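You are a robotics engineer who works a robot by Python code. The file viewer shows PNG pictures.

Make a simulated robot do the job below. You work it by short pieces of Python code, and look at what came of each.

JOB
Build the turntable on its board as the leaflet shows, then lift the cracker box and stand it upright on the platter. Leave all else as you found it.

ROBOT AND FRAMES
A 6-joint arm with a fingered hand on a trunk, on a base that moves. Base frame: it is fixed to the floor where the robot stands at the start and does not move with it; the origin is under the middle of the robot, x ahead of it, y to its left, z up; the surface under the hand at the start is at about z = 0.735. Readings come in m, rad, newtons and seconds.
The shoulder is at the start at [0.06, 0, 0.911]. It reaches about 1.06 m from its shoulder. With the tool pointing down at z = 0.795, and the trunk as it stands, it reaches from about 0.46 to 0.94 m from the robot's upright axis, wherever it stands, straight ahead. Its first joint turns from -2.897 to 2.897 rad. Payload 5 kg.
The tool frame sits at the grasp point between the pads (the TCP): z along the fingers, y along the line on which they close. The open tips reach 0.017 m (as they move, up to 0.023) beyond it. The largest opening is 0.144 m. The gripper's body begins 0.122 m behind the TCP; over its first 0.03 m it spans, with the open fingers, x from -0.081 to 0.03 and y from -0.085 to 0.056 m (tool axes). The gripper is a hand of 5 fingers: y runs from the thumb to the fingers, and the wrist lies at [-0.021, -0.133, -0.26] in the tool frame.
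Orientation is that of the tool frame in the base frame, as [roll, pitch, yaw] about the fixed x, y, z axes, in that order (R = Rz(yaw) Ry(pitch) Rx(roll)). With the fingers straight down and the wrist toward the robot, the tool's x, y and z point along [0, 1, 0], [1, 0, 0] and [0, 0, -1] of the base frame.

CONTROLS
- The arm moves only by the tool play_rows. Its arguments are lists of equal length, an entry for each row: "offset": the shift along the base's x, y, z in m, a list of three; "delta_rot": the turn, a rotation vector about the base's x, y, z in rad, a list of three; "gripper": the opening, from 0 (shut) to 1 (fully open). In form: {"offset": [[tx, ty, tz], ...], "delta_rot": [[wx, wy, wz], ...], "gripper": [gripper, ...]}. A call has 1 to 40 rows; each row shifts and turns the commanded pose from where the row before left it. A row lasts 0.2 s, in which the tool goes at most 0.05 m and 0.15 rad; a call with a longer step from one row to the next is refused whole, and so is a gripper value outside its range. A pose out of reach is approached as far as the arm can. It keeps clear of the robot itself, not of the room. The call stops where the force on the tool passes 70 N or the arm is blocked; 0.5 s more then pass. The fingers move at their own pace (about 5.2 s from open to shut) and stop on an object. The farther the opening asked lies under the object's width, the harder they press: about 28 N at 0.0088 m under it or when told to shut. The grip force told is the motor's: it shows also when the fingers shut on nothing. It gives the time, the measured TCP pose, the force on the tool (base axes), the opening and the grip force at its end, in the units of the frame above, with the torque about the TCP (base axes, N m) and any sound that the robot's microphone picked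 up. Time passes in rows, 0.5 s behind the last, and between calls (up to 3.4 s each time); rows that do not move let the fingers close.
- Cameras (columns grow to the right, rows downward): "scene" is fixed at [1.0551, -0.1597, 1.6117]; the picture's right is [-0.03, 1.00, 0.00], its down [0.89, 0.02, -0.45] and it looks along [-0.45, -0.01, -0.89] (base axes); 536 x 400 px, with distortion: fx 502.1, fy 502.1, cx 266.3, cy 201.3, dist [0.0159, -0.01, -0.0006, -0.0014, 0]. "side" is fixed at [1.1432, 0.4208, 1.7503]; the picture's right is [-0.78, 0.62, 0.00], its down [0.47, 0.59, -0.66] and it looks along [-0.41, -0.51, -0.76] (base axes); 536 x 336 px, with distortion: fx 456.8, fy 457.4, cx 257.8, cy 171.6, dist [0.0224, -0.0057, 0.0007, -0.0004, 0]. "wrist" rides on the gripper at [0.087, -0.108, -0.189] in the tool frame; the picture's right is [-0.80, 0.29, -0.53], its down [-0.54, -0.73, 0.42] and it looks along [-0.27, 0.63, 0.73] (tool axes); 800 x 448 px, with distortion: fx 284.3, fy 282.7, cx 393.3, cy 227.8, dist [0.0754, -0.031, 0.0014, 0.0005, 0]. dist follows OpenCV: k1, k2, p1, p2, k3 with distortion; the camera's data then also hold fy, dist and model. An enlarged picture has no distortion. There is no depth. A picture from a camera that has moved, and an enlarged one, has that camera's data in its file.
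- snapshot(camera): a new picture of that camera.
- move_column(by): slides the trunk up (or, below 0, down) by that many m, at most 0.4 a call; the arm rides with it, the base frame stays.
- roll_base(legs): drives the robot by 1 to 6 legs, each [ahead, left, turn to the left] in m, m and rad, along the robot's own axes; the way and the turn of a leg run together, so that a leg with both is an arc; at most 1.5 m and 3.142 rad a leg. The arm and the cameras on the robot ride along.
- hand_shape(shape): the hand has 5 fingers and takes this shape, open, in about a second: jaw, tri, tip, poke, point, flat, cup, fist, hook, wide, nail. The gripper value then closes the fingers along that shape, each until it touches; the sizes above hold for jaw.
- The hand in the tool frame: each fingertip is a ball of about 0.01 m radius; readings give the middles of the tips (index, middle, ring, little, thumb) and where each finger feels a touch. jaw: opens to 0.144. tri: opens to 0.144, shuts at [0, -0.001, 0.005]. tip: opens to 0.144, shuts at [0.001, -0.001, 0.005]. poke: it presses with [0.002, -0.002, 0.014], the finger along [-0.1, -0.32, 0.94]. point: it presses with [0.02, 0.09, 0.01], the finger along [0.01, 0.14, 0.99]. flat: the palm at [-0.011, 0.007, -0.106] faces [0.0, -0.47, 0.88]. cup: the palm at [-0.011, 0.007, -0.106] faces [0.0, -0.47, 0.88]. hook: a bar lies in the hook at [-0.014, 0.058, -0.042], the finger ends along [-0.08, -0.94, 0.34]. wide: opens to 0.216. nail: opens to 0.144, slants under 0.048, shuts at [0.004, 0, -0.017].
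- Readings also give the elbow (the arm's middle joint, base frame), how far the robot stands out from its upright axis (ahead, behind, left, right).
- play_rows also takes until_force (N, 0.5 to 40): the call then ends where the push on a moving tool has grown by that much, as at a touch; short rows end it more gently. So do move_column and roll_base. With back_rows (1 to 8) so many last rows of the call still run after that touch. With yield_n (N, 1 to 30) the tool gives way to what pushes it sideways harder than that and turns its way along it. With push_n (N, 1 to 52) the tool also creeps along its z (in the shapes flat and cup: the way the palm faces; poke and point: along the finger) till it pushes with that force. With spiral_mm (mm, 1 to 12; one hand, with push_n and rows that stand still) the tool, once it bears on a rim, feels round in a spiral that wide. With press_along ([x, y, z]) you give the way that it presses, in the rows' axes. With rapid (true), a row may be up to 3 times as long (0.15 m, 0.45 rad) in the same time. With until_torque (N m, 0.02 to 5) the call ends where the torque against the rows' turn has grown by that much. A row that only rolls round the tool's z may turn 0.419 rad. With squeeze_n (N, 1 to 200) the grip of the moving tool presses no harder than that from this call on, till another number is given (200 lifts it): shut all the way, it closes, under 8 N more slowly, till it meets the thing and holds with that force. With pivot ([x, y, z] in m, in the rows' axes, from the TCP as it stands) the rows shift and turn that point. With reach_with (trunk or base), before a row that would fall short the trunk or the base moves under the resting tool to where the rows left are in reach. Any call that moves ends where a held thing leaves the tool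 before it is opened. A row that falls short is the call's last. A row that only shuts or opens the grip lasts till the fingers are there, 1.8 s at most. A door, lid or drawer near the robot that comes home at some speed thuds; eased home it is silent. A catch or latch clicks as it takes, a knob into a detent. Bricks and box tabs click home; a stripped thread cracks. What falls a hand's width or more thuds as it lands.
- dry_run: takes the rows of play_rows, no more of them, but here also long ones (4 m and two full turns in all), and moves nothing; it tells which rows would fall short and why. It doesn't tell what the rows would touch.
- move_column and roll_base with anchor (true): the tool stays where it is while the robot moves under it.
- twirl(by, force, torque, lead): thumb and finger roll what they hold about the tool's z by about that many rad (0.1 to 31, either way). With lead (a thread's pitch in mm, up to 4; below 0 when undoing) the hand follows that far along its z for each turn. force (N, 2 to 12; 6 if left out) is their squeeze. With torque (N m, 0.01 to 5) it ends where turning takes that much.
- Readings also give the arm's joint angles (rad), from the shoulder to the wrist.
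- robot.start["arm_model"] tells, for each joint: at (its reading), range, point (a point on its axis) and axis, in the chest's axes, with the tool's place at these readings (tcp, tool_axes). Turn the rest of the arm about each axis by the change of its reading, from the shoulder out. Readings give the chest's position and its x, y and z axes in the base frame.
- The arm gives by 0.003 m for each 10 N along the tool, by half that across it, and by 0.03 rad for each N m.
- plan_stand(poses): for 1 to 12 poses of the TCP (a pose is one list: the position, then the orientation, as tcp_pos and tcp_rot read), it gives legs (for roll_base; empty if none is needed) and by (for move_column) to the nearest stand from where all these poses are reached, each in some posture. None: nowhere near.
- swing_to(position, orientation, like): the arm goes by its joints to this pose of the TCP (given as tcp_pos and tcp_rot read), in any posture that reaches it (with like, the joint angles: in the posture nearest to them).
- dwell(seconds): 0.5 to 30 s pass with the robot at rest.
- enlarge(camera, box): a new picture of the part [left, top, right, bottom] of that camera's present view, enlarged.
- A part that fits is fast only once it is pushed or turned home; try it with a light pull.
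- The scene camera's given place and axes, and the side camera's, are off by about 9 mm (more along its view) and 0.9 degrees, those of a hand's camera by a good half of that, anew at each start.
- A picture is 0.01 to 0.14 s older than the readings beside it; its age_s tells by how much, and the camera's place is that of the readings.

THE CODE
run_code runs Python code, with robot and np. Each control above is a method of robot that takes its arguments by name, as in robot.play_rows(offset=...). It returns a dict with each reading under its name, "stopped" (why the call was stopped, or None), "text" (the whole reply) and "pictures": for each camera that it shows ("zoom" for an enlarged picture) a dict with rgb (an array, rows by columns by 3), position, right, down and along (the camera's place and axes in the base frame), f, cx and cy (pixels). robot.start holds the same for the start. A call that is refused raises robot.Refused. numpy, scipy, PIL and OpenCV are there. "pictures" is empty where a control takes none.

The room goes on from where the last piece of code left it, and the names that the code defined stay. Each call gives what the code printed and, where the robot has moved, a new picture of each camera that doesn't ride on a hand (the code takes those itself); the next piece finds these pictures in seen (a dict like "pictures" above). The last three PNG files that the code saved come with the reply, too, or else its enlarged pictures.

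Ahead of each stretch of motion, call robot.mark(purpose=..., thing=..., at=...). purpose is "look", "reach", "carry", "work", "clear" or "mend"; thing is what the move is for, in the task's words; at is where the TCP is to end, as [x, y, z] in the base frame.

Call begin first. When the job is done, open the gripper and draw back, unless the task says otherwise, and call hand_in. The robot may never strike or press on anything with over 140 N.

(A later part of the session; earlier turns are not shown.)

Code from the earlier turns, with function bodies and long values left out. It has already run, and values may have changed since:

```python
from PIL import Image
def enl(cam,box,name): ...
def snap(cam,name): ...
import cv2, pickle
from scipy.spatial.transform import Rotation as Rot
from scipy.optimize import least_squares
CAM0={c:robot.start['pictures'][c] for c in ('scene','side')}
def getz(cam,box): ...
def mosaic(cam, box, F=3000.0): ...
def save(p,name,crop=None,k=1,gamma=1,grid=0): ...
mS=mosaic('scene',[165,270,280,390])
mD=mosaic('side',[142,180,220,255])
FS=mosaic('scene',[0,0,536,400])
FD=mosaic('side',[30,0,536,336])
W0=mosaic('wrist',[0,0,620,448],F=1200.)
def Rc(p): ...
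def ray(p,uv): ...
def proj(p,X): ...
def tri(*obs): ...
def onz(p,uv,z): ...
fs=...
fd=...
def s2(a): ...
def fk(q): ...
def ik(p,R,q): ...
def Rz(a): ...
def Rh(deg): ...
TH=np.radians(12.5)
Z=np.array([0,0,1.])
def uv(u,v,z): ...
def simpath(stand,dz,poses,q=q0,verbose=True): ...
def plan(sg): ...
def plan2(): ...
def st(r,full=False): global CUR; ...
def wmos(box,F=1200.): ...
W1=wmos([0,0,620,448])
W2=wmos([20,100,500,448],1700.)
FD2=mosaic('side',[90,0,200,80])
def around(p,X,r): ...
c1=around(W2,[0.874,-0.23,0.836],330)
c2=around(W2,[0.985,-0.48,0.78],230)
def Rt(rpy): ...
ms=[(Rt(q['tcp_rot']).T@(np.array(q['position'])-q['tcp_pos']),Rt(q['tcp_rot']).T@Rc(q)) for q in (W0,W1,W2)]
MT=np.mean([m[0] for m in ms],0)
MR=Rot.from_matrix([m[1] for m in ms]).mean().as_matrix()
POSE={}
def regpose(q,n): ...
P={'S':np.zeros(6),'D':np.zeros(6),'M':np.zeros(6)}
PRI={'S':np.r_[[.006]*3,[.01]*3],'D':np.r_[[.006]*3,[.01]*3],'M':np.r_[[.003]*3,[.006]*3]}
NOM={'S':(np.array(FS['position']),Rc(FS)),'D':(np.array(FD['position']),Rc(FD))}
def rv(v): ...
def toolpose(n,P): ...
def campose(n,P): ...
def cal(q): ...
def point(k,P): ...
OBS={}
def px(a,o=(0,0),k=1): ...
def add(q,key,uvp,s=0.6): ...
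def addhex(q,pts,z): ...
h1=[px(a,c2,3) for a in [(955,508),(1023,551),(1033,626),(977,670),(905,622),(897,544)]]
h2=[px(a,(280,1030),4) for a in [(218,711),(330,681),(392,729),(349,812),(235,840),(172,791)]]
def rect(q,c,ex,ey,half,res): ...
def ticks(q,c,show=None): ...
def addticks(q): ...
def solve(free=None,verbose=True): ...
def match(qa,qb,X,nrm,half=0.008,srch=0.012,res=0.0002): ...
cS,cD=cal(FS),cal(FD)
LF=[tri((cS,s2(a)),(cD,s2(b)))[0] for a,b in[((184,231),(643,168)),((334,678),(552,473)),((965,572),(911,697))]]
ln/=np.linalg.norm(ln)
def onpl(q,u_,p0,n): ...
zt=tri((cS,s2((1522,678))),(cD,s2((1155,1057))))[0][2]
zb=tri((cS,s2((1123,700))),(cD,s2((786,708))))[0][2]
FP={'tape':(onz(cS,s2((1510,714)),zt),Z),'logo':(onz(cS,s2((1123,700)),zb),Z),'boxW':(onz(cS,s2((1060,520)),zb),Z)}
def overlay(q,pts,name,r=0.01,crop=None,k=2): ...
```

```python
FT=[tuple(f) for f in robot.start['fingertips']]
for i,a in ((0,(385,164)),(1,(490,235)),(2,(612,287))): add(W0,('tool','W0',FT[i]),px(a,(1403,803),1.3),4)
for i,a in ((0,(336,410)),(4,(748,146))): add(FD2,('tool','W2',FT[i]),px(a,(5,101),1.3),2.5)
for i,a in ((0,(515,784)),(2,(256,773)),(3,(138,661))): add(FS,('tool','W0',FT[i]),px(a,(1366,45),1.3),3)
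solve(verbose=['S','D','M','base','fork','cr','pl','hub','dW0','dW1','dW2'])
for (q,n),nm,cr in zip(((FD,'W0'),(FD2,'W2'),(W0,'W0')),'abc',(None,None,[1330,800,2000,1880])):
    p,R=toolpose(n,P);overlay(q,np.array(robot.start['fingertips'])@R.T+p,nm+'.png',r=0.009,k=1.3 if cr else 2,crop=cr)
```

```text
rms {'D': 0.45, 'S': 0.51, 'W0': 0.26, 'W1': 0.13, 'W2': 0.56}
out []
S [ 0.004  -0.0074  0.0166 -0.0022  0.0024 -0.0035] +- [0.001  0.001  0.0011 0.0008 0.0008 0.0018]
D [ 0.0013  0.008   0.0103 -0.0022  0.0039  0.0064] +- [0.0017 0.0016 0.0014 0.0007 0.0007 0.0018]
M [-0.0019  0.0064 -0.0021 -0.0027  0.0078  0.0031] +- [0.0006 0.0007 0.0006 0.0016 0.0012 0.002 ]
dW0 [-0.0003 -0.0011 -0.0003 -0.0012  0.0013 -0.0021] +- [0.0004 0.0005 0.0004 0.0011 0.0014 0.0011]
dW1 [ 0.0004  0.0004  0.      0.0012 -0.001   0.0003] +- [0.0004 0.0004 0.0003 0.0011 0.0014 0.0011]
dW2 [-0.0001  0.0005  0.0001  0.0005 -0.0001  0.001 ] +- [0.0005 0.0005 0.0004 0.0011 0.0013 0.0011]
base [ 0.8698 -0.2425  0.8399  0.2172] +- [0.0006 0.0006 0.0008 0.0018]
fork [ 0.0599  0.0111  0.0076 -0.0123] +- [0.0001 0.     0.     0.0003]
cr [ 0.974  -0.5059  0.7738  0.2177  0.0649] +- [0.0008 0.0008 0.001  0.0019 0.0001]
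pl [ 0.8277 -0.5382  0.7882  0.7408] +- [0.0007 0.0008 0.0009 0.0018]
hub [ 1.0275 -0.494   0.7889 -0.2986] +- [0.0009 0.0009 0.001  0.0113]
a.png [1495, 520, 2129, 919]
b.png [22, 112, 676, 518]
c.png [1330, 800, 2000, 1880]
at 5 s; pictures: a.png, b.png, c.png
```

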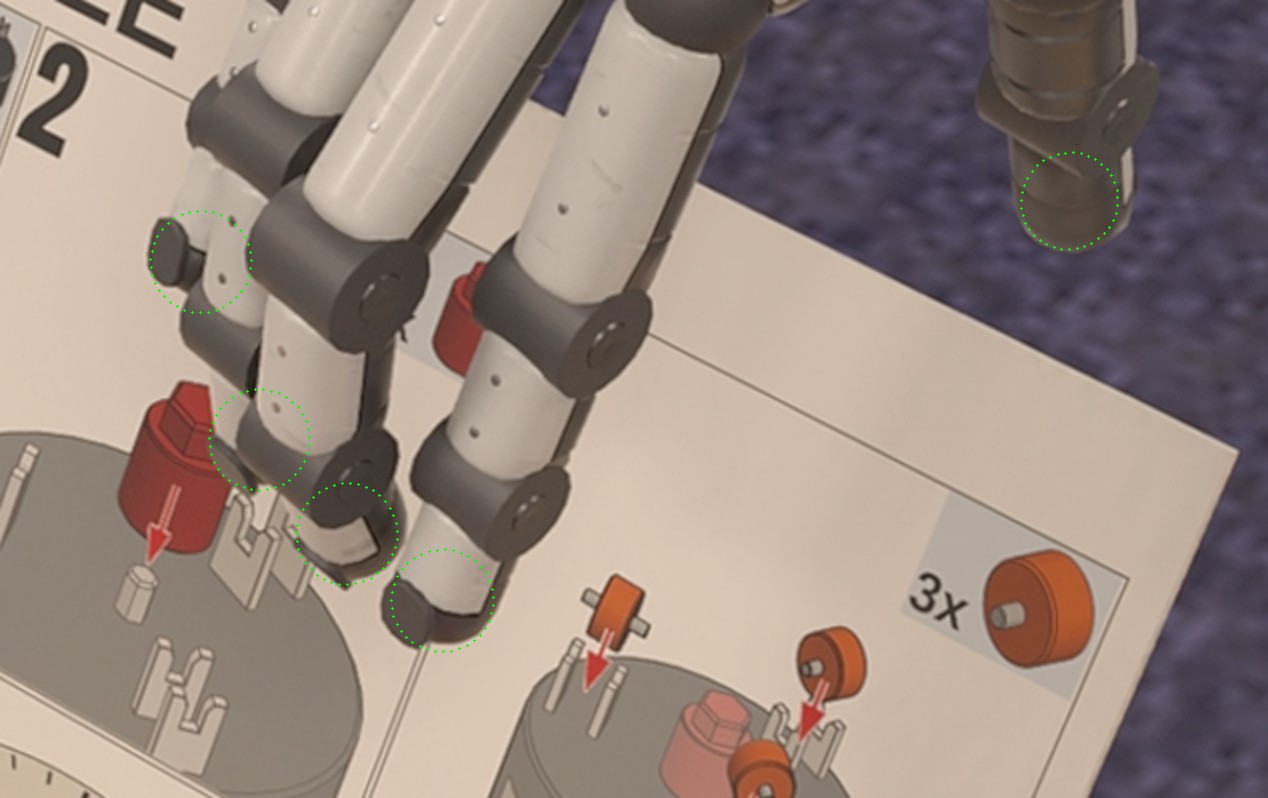

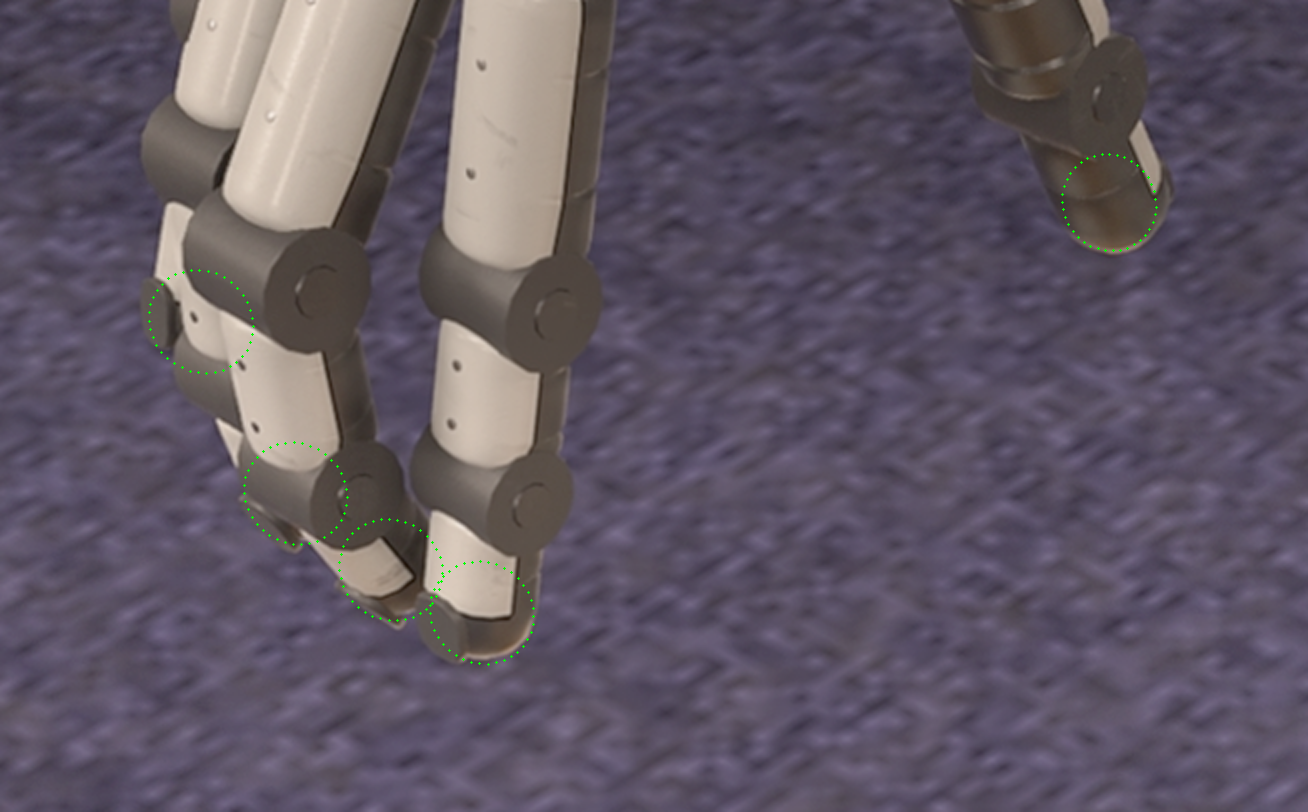

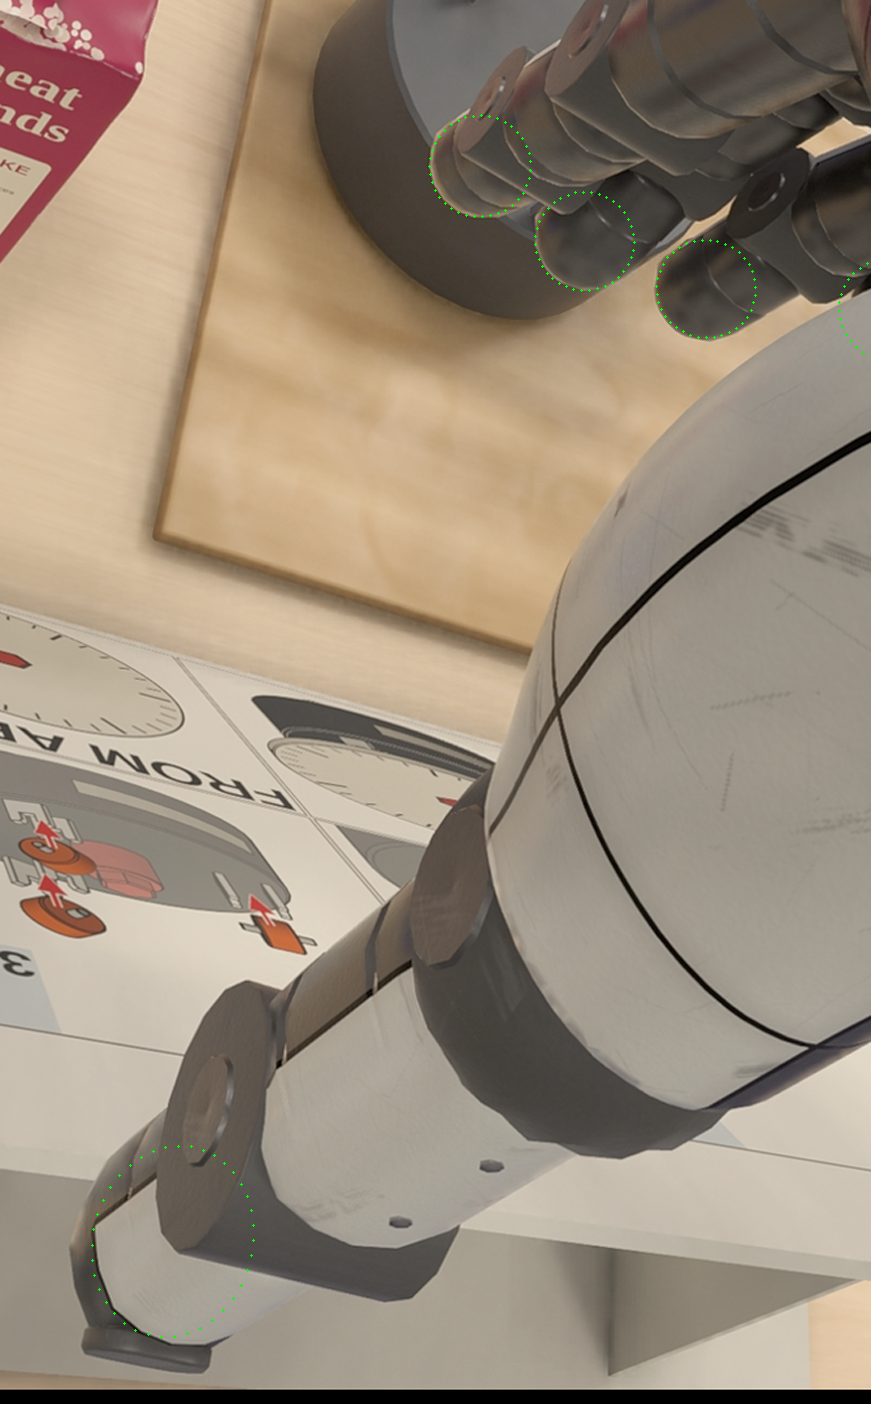

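```python
cS,cD,cW,cmS,cmD=cal(FS),cal(FD),cal(W2),cal(mS),cal(mD)
TH=P['base'][3];U=Rz(TH)[:,0];V=Rz(TH)[:,1]
def b_(X,o=(0,0,0)): return (Rz(-TH)@(np.array(X)-o)).round(4)
print('board',tri((cS,s2((784,649))),(cD,s2((762,645)))),'cloth',tri((cS,s2((1191,606))),(cD,s2((1019,842)))))
B0=np.r_[P['base'][:2],0];C0=np.r_[P['cr'][:2],0];H0=np.r_[P['hub'][:2],0];PL0=np.r_[P['pl'][:2],0]
# shaft hex
zs=P['base'][2]+P['fork'][3]
addhex(mS,[px(a,k=1.5) for a in [(497,456),(531,450),(550,476),(537,506),(505,512),(486,487)]],zs-0.001)
addhex(mD,[px(a,k=2) for a in [(489,333),(508,342),(505,361),(485,370),(467,359),(470,341)]],zs)
addhex(W2,[px(a,c1,2) for a in [(675,799),(704,815),(704,838),(673,850),(642,834),(644,809)]],zs)
# fork A outer face seen in W2
p0=B0-U*(0.06+0.0111+0.0025)
for a in [(241,1102),(243,1196),(384,1271),(290,1168),(343,1197),(397,1185)]: print('forkA',b_(onpl(cW,px(a,c1,2),p0,U),B0))
for a in [(264,1078),(302,1098),(280,1121),(241,1101),(381,1142),(418,1162),(397,1185),(358,1165)]: print('top',b_(onz(cW,px(a,c1,2),P['base'][2]),B0))
p0=C0-U*(0.0111+0.0025)
for a in [(576,1084),(704,1161)]: print('cradle foot',b_(onpl(cW,px(a,c2,3),p0,U),C0))
def circ(c,r,n=Z,N=60):
    n=np.array(n,float);e1=np.cross(n,[0.3,0.5,0.1]);e1/=np.linalg.norm(e1);e2=np.cross(n,e1);a=np.linspace(0,2*np.pi,N+1)[:,None];return np.array(c)+r*(e1*np.cos(a)+e2*np.sin(a))
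def hexa(c,r,y,R=np.eye(3)):
    a=y+np.arange(7)*np.pi/3;return np.array(c)+r*np.c_[np.cos(a),np.sin(a),0*a]@R.T
def wire(q,lines,k=3,pad=25,gamma=0.8,crop=None):
    c=cal(q);u_=np.vstack([proj(c,l) for l in lines]);H,W=q['rgb'].shape[:2]
    if crop is None: crop=[max(int(u_[:,0].min()-pad),0),max(int(u_[:,1].min()-pad),0),min(W,int(u_[:,0].max()+pad)),min(H,int(u_[:,1].max()+pad))]
    im=(255*(q['rgb'][crop[1]:crop[3],crop[0]:crop[2]]/255.)**gamma).astype('uint8')
    if k>50: k=k/max(im.shape[:2])
    im=cv2.resize(im,None,fx=k,fy=k,interpolation=cv2.INTER_CUBIC);o=im.copy()
    for l in lines: cv2.polylines(o,[np.round(((proj(c,l)-crop[:2]+.5)*k-.5)*16).astype(np.int32)],False,(0,255,255),1,cv2.LINE_AA,4)
    return cv2.addWeighted(im,.35,o,.65,0)
def row(ims,name):
    H=max(i.shape[0] for i in ims);Image.fromarray(np.hstack([np.pad(i,((0,H-i.shape[0]),(0,4),(0,0))) for i in ims])).save(name)
def hubw(top,y,R=np.eye(3)):
    z=R[:,2];return [hexa(top,0.0111,y,R),hexa(top-z*.0095,0.0127,y,R),circ(top-z*0.0105,0.018,z),circ(top-z*0.0405,0.018,z)]
def rollw(c,a): return [circ(c+a*s*0.0075,0.015,a) for s in(-1,1)]+[circ(c+a*s*0.016,0.003,a) for s in(-1,1)]
row([wire(q,hubw(P['hub'][:3],P['hub'][3]),700) for q in (W2,FD)],'a.png')
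RC=[P['cr'][:3]+V*P['cr'][4]*i-Z*0.008 for i in (1,0,-1)]
row([wire(q,rollw(RC[0],U),520) for q in (W2,FD,FS)],'b.png')
def platw(c,y,R=np.eye(3)): z=R[:,2];return [circ(c,0.1,z,120),circ(c-z*0.01,0.1,z,120),hexa(c,0.0135,y,R)]
row([wire(q,platw(P['pl'][:3],P['pl'][3]),800) for q in (W2,FD)],'c.png')
```

```text
board (array([ 0.6446, -0.1853,  0.7493]), np.float64(0.0002795782740843081)) cloth (array([0.6029, 0.0841, 0.7389]), np.float64(5.297988670973909e-05))
hex [ 0.87   -0.2425  0.8267] -19.108988251002593
hex [ 0.8697 -0.2423  0.8277] -9.162058894086444
hex [ 0.87   -0.2424  0.8277] -14.040829964465926
forkA [-0.0736  0.0096  0.8407]
forkA [-0.0736  0.0092  0.8147]
forkA [-0.0736 -0.0098  0.815 ]
forkA [-0.0736  0.0031  0.83  ]
forkA [-0.0736 -0.0038  0.8299]
forkA [-0.0736 -0.0105  0.8414]
top [-0.069   0.01    0.8399]
top [-0.0689  0.0051  0.8399]
top [-0.073   0.005   0.8399]
top [-0.0732  0.0099  0.8399]
top [-0.0689 -0.0052  0.8399]
top [-0.0689 -0.01    0.8399]
top [-0.073  -0.0102  0.8399]
top [-0.0731 -0.0052  0.8399]
cradle foot [-0.0136  0.0098  0.7495]
cradle foot [-0.0136 -0.0096  0.749 ]
at 5 s; pictures: a.png, b.png, c.png
```

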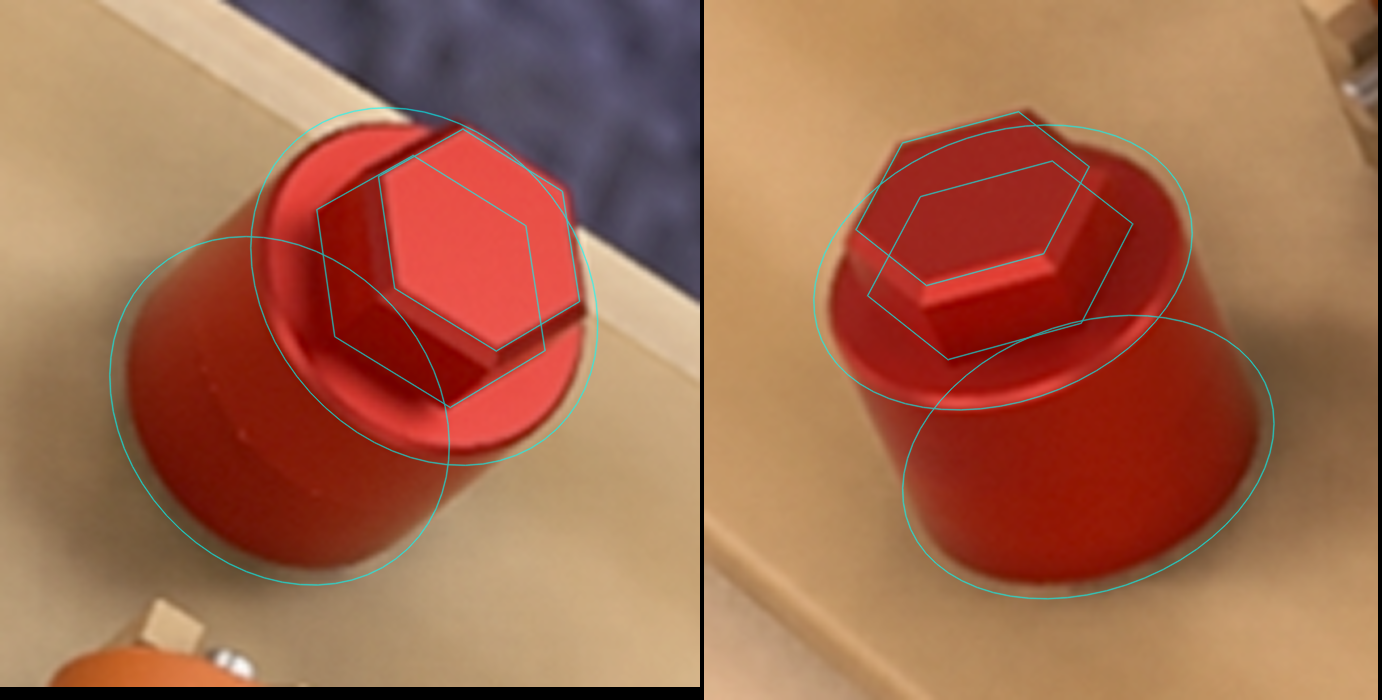

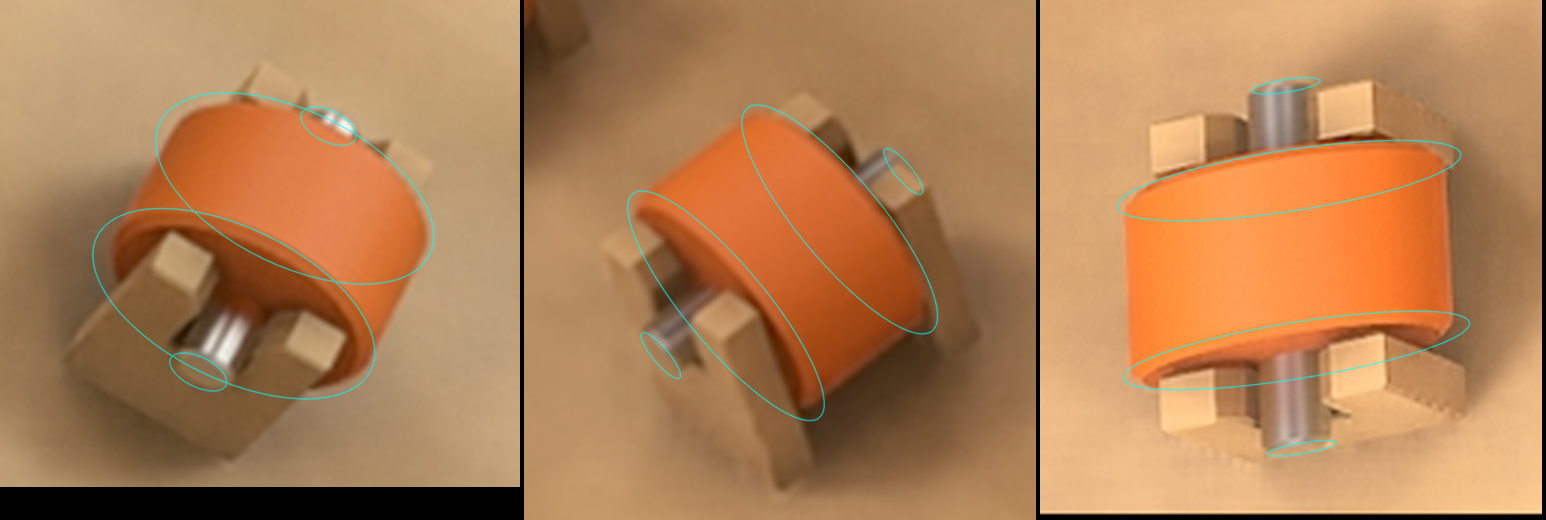

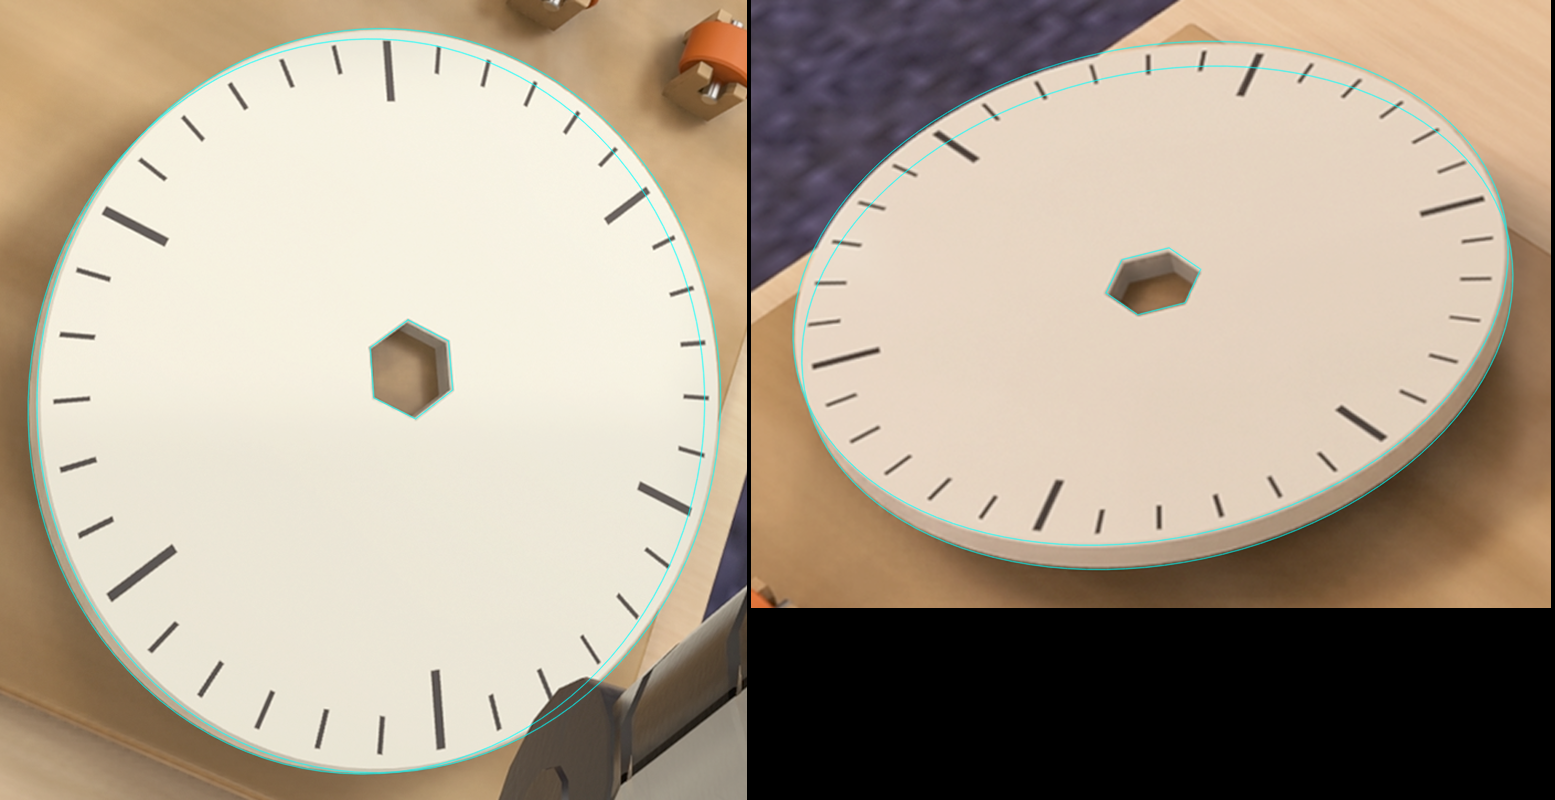

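```python
def hubw(top,y,R=np.eye(3)):
    z=R[:,2];return [hexa(top,0.0111,y,R),hexa(top-z*.009,0.0127,y,R),circ(top-z*0.010,0.0165,z),circ(top-z*0.0395,0.0165,z)]
def rollw(c,a): return [circ(c+a*s*0.0065,0.014,a) for s in(-1,1)]+[circ(c+a*s*0.015,0.003,a) for s in(-1,1)]
def hexang(q,c,rmin,rmax):
    im,n=rect(cal(q),c,[1,0,0],[0,1,0],rmax*1.5,rmax/160);g=cv2.GaussianBlur(im.astype(np.float32),(0,0),3)
    gx=cv2.Sobel(g,cv2.CV_32F,1,0);gy=cv2.Sobel(g,cv2.CV_32F,0,1);yy,xx=np.mgrid[-n:n+1,-n:n+1]*rmax/160;rr=np.hypot(xx,yy);m=(rr>rmin)&(rr<rmax)
    z=((gx**2+gy**2)*np.exp(6j*np.arctan2(gy,gx)))[m].sum()
    return np.degrees(np.angle(-z)/6)
SH=point(('f','sh'),P)
for q in (mS,FS,mD,FD,W2): print(hexang(q,SH,0.003,0.0052))
for q in (FD,W2): print('hub',hexang(q,P['hub'][:3],0.008,0.0112))
for q in (FS,FD,W2): print('pl',hexang(q,P['pl'][:3],0.011,0.014))
row([wire(q,[hexa(SH,0.0046,TH-np.pi/6),hexa(SH-Z*0.001,0.0058,TH-np.pi/6)],500,pad=20) for q in (mS,mD,W2)],'a.png')
RC=[P['cr'][:3]+V*P['cr'][4]*i-Z*0.007 for i in (1,0,-1)]
row([wire(q,rollw(RC[0],U),520) for q in (W2,FD,FS)],'b.png')
row([wire(q,hubw(P['hub'][:3],P['hub'][3]),600) for q in (W2,FD)],'c.png')
```

```text
-17.521261
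-17.542648
-17.876446
-17.113726
-17.558899
hub -17.066872
hub -17.191545
pl -17.487347
pl -17.421215
pl -17.453182
at 5 s; pictures: a.png, b.png, c.png
```

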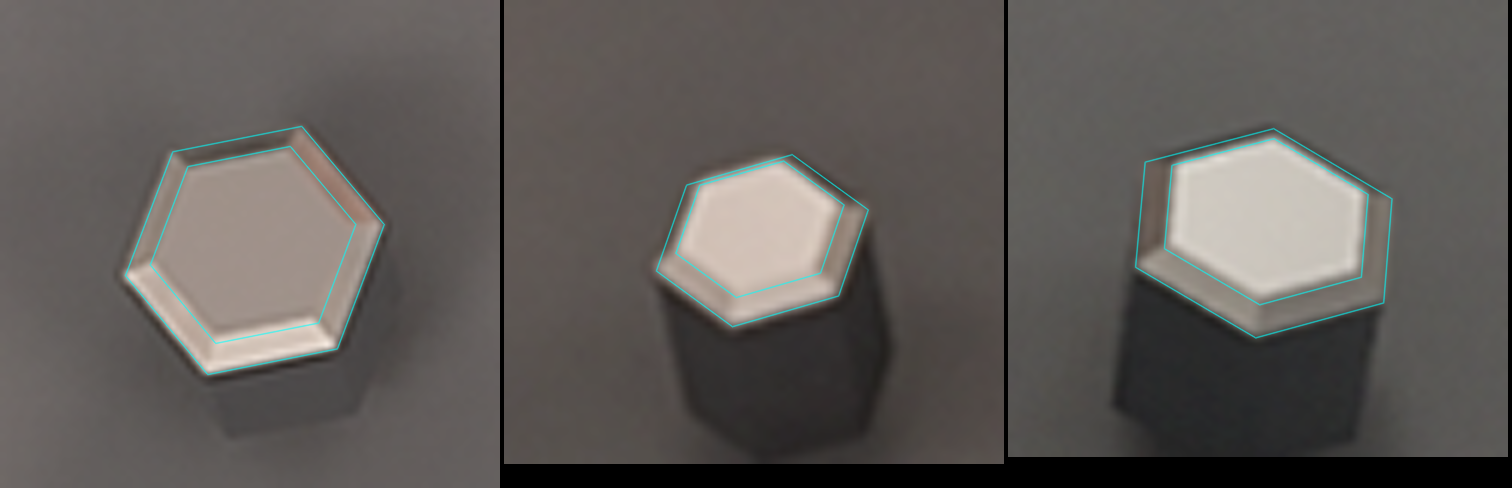

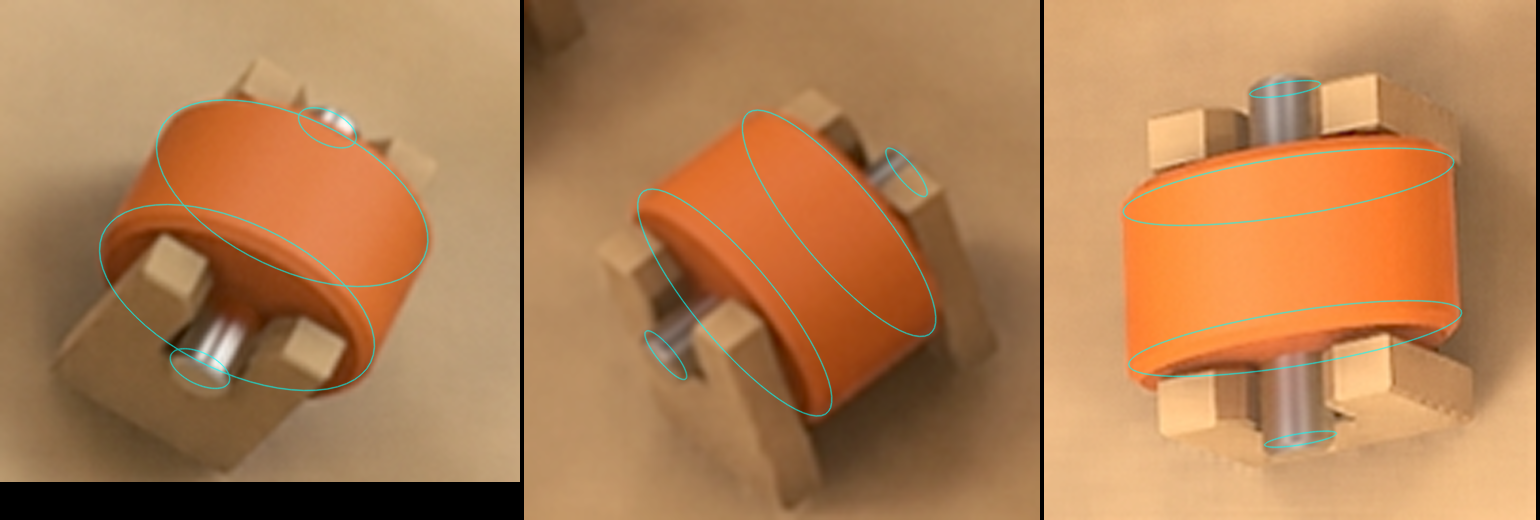

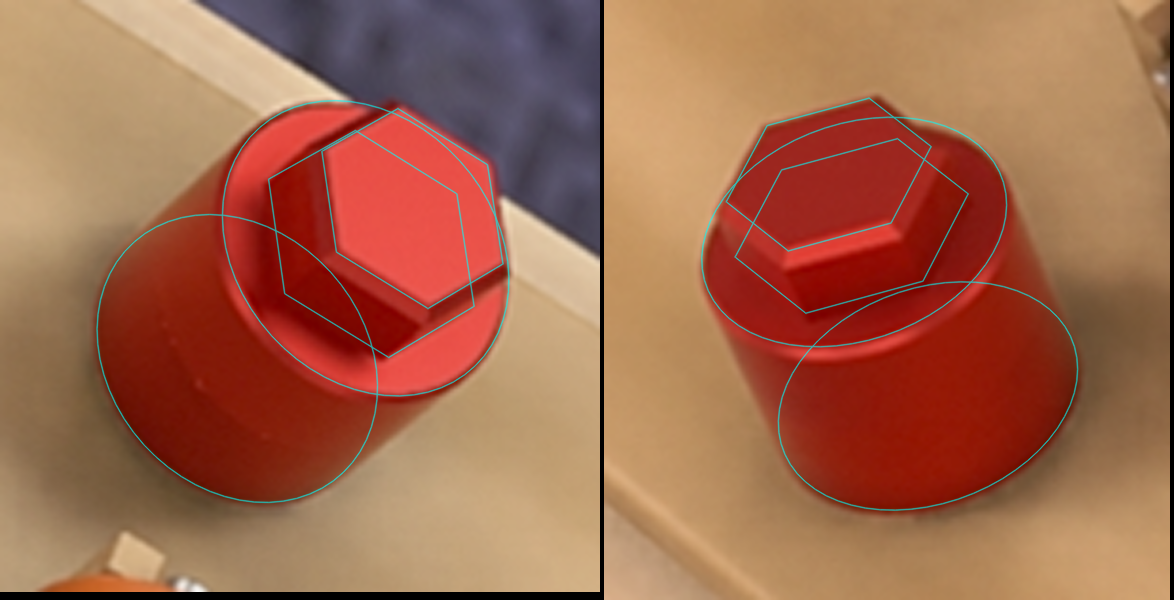

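```python
from scipy.spatial.transform import Slerp
from scipy.ndimage import gaussian_filter1d
def Rb(deg): return Rh(np.degrees(TH)+deg)
CMD=list(toolpose('W2',P));GR=1.0
def mkrows(wps,v=0.035,w=0.12,blend=0.02,nmin=2,start=None):
    p0,R0=start or CMD
    ps=[np.array(p0)]+[np.array(p,float) for p,R in wps];Rs=[R0]+[R for p,R in wps]
    L=[max(np.linalg.norm(ps[i+1]-ps[i]),Rot.from_matrix(Rs[i+1]@Rs[i].T).magnitude()*v/w,1e-6) for i in range(len(wps))]
    S=np.r_[0,np.cumsum(L)];s=np.linspace(0,S[-1],801)
    X=np.array([np.interp(s,S,np.array(ps)[:,j]) for j in range(3)]).T
    Q=(Slerp(S,Rot.from_matrix(Rs))(np.clip(s,0,S[-1]))*Rot.from_matrix(R0).inv()).as_rotvec()
    Y=np.c_[X,Q]
    if len(wps)>1 and blend>0:
        E=np.vstack([2*Y[0]-Y[:0:-1],Y,2*Y[-1]-Y[-2::-1]]);Y=gaussian_filter1d(E,min(blend/2/S[-1]*800,190),axis=0)[800:1601]
    n=max(nmin,int(np.ceil(S[-1]/v))+3) if S[-1]>0.004 else nmin
    wt=np.minimum(1,np.minimum(np.arange(n)+.5,np.arange(n)[::-1]+.5)/3);tt=np.r_[0,np.cumsum(wt)]/wt.sum()*S[-1]
    Y=np.array([np.interp(tt,s,Y[:,j]) for j in range(6)]).T;RR=Rot.from_rotvec(Y[:,3:])
    return np.diff(Y[:,:3],axis=0),(RR[1:]*RR[:-1].inv()).as_rotvec()
def go(wps,g=None,dry=False,v=0.035,w=0.12,blend=0.02,nmin=2,gfrom=0,**kw):
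    global GR
    o,d=mkrows(wps,v,w,blend,nmin);g=GR if g is None else g
    a=dict(offset=o.tolist(),delta_rot=d.tolist(),gripper=[float(GR)]*gfrom+[float(g)]*(len(o)-gfrom))
    if dry: print(len(o),robot.dry_run(**a)['text']);return
    r=st(robot.play_rows(**a,**kw));GR=g
    if r['stopped']: CMD[:]=[np.array(r['tcp_pos']),Rt(r['tcp_rot'])]
    else: CMD[:]=[np.array(wps[-1][0],float),wps[-1][1]]
    print('rows',len(o),'cmd',CMD[0],'err',np.array(r['tcp_pos'])-CMD[0],Rot.from_matrix(Rt(r['tcp_rot'])@CMD[1].T).as_rotvec());return r
def grip(g,n=1,**kw):
    global GR
    GR=g;return st(robot.play_rows(offset=[[0,0,0]]*n,delta_rot=[[0,0,0]]*n,gripper=[float(g)]*n,**kw))
def mark(p,t,at): robot.mark(purpose=p,thing=t,at=[round(float(x),4) for x in at])
RH=Rb(-28);pre=H0+Z*0.825
wp=[(H0+Z*0.90-U*0.02,RH),(pre,RH)]
go(wp+[(H0+Z*0.775,RH)],dry=True)
```

```text
17 every row is in reach
fingertips at the last pose, as now bent (base frame): [[1.108, -0.508, 0.77], [1.102, -0.532, 0.769], [1.097, -0.554, 0.775], [1.088, -0.575, 0.801], [0.948, -0.473, 0.772]]
at 5 s; pictures: scene, side
```

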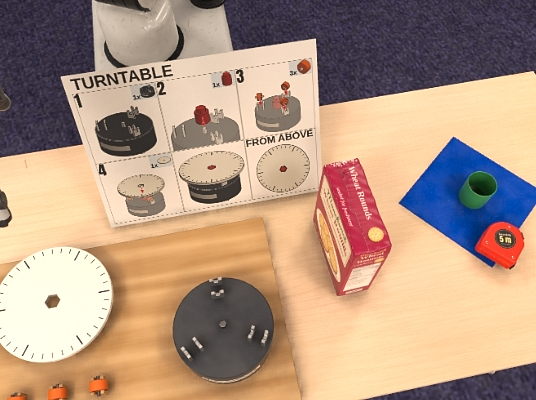

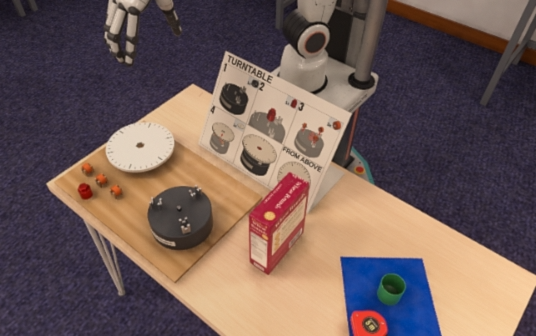

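```python
mark('reach','hub',H0+Z*0.775)
st(robot.hand_shape(shape='tri'))
go(wp,g=0.28,v=0.03,blend=0.04)
NV=3
def wview(box=[150,100,520,448],F=1700.):
    global NV
    q=wmos(box,F);n='W%d'%NV;NV+=1;regpose(q,n)
    p,R=POSE[n];POSE[n]=((p+q['tcp_pos'])/2,Rot.from_matrix([R,Rt(q['tcp_rot'])]).mean().as_matrix());return q
W3=wview([20,60,540,448])
save(W3,'a.png',k=0.45,grid=200)
def fixed(cam,X,half=0.05):
    c=CAM0[cam];q=cal(FS if cam=='scene' else FD);u_=(proj(q,X)-[q['cx'],q['cy']])/q['f']*c['f']+[c['cx'],c['cy']];h=half/np.linalg.norm(X-q['position'])*c['f']
    H,W=np.asarray(c['rgb']).shape[:2]
    m=mosaic(cam,[max(u_[0]-h,0),max(u_[1]-h,0),min(u_[0]+h,W),min(u_[1]+h,H)]);m['view']='S' if cam=='scene' else 'D';return m
D3=fixed('side',pre,0.11);save(D3,'b.png',k=2,grid=50)
```

```text
time_s: 5.5
tcp_pos: [0.7458, -0.4964, 1.1182]
tcp_rot: [3.141, 0.002, 1.778]
ft_force: [0.0, -0.6, 0.7]
moment: [-0.03, -0.03, 0.02]
grip_width: 0.1422
finger_force: 0.1
shape: tri
fingertips: [[0.0118, 0.0809, 0.0045], [-0.0133, 0.0814, 0.0063], [-0.0348, -0.0115, -0.0723], [-0.0522, -0.0118, -0.0792], [-0.0006, -0.0833, 0.0035]]
joint angles: [0.473, -0.241, 0.0, 1.824, 0.012, 1.166, -0.89]
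trunk travel left (down, up): [-0.4, 0.19]
time_s: 9.9
tcp_pos: [1.0265, -0.4937, 0.8252]
tcp_rot: [3.141, 0.001, 1.3]
ft_force: [0.4, 0.9, 0.2]
moment: [0.0, -0.01, -0.02]
grip_width: 0.0405
finger_force: 0.1
shape: tri
fingertips: [[0.0126, 0.0303, 0.0048], [-0.0119, 0.0298, 0.0045], [-0.0353, -0.0106, -0.0785], [-0.0519, -0.0117, -0.0878], [0.0005, -0.0307, 0.0034]]
joint angles: [0.258, 0.654, 0.0, 1.414, -0.44, 0.529, 0.319]
joints allow a turn about the tool's z of: [1.396, 0.0]
trunk travel left (down, up): [-0.4, 0.19]
rows 17 cmd [ 1.0275 -0.494   0.825 ] err [-0.001   0.0003  0.0002] [-0.0011 -0.0003  0.0007]
at 10 s; pictures: scene, side, a.png, b.png
```

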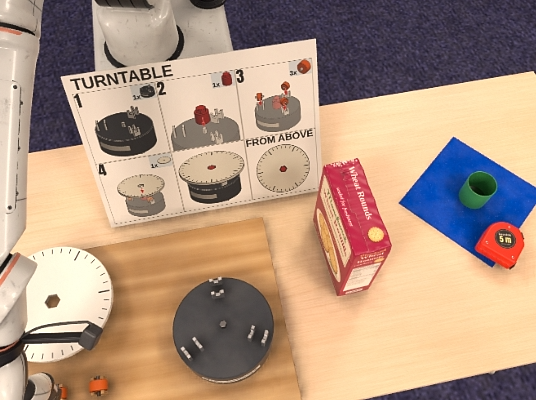

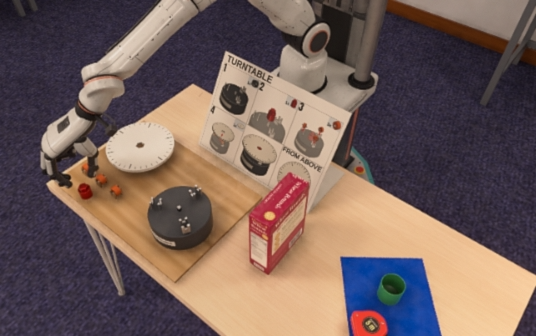

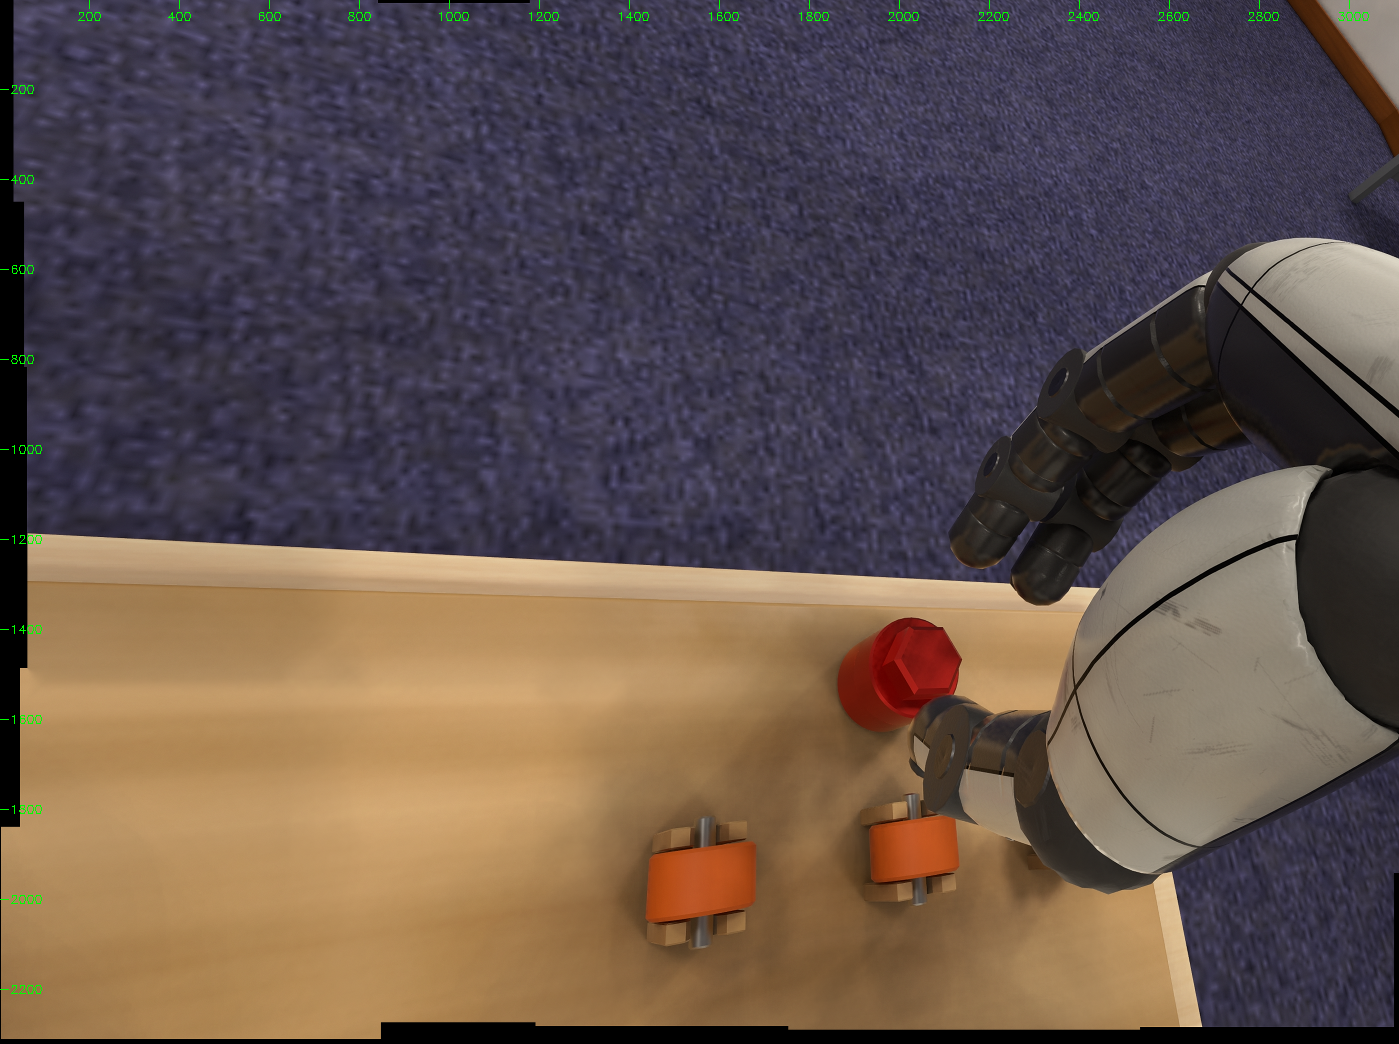

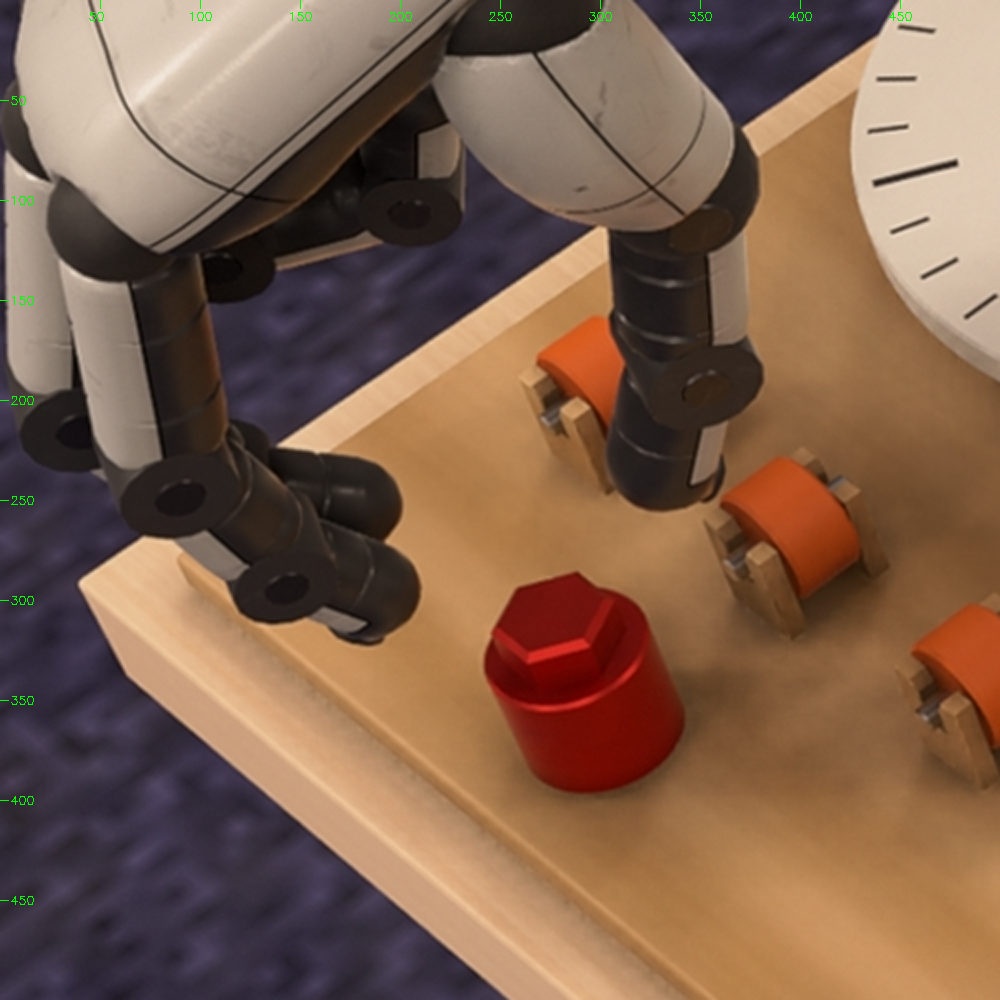

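```python
def topfit(q,X,a,srch=0.002):
    ex=Rz(a)[:,0];ey=Rz(a)[:,1];res=0.00005;c=cal(q);u_=proj(c,X);H,W=q['rgb'].shape[:2]
    if not(20<u_[0]<W-20 and 20<u_[1]<H-20): return None,0,0
    im,n=rect(c,X,ex,ey,0.0035+srch,res);g=cv2.GaussianBlur(np.log(im.astype(np.float32)[...,1]+25),(0,0),2)
    gx=cv2.Sobel(g,cv2.CV_32F,1,0);gy=cv2.Sobel(g,cv2.CV_32F,0,1);hx,hy=41,49;m=int(srch/res)
    gx=cv2.blur(gx,(1,2*hy-19));gy=cv2.blur(gy,(2*hx-19,1))
    sl=lambda A,dx,dy:A[n-m+dy:n+m+1+dy,n-m+dx:n+m+1+dx]
    E=np.array([sl(gx,-hx,0),-sl(gx,hx,0),sl(gy,0,-hy),-sl(gy,0,hy)]);s=np.sqrt(np.maximum(E,0)).sum(0)
    y,x=np.unravel_index(s.argmax(),s.shape);d=ex*(x-m)*res+ey*(y-m)*res
    return proj(c,X+d),E[:,y,x].min(),d
def addtops(q,kinds='fc',srch=0.002,verbose=True):
    c=[]
    if 'f' in kinds: c+=[(('f',k),P['base'][3]+{'A':0,'B':np.pi/3,'C':-np.pi/3}[k[0]]) for k in fs if k!='sh']
    if 'c' in kinds: c+=[(('c',i,k),P['cr'][3]) for i in(1,2,3) for k in('n+','n-','f+','f-')]
    o=[(k,)+topfit(q,point(k,P),a,srch) for k,a in c];o=[x for x in o if x[2]>0.05]
    if not o: print('no tops');return
    D=np.array([x[3] for x in o]);cnt=(np.linalg.norm(D[:,None]-D[None],axis=2)<0.0004).sum(1);ok=np.linalg.norm(D-D[cnt.argmax()],axis=1)<0.0004
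    if ok.sum()<2: print('no agreeing tops',D);return
    for x,g in zip(o,ok):
        if g: add(q,x[0],x[1],0.8)
    if verbose: print(q['view'],'tops',[x[0][1:] for x,g in zip(o,ok) if g],'of',len(o),'shift mm',(D[ok].mean(0)*1000).round(2))
addtops(W3)
def tipw(n,q,ft=None):
    p,R=toolpose(n,P);c=cal(q);ft=np.array(ft if ft is not None else CUR['fingertips']);return [circ(X,r,(X-c['position'])/np.linalg.norm(X-c['position'])) for X,r,f in zip(ft@R.T+p,[.009]*4+[.0105],ft) if f[2]>-0.06]
row([wire(W3,hubw(P['hub'][:3],P['hub'][3])+tipw('W3',W3),900),wire(D3,hubw(P['hub'][:3],P['hub'][3])+tipw('W3',D3),800)],'a.png')
row([wire(W3,rollw(RC[0],U)+rollw(RC[1],U),1400)],'b.png')
```

```text
W3 tops [(1, 'n+'), (1, 'n-'), (2, 'n+'), (2, 'n-')] of 4 shift mm [0.58 0.15 0.  ]
at 10 s; pictures: a.png, b.png
```

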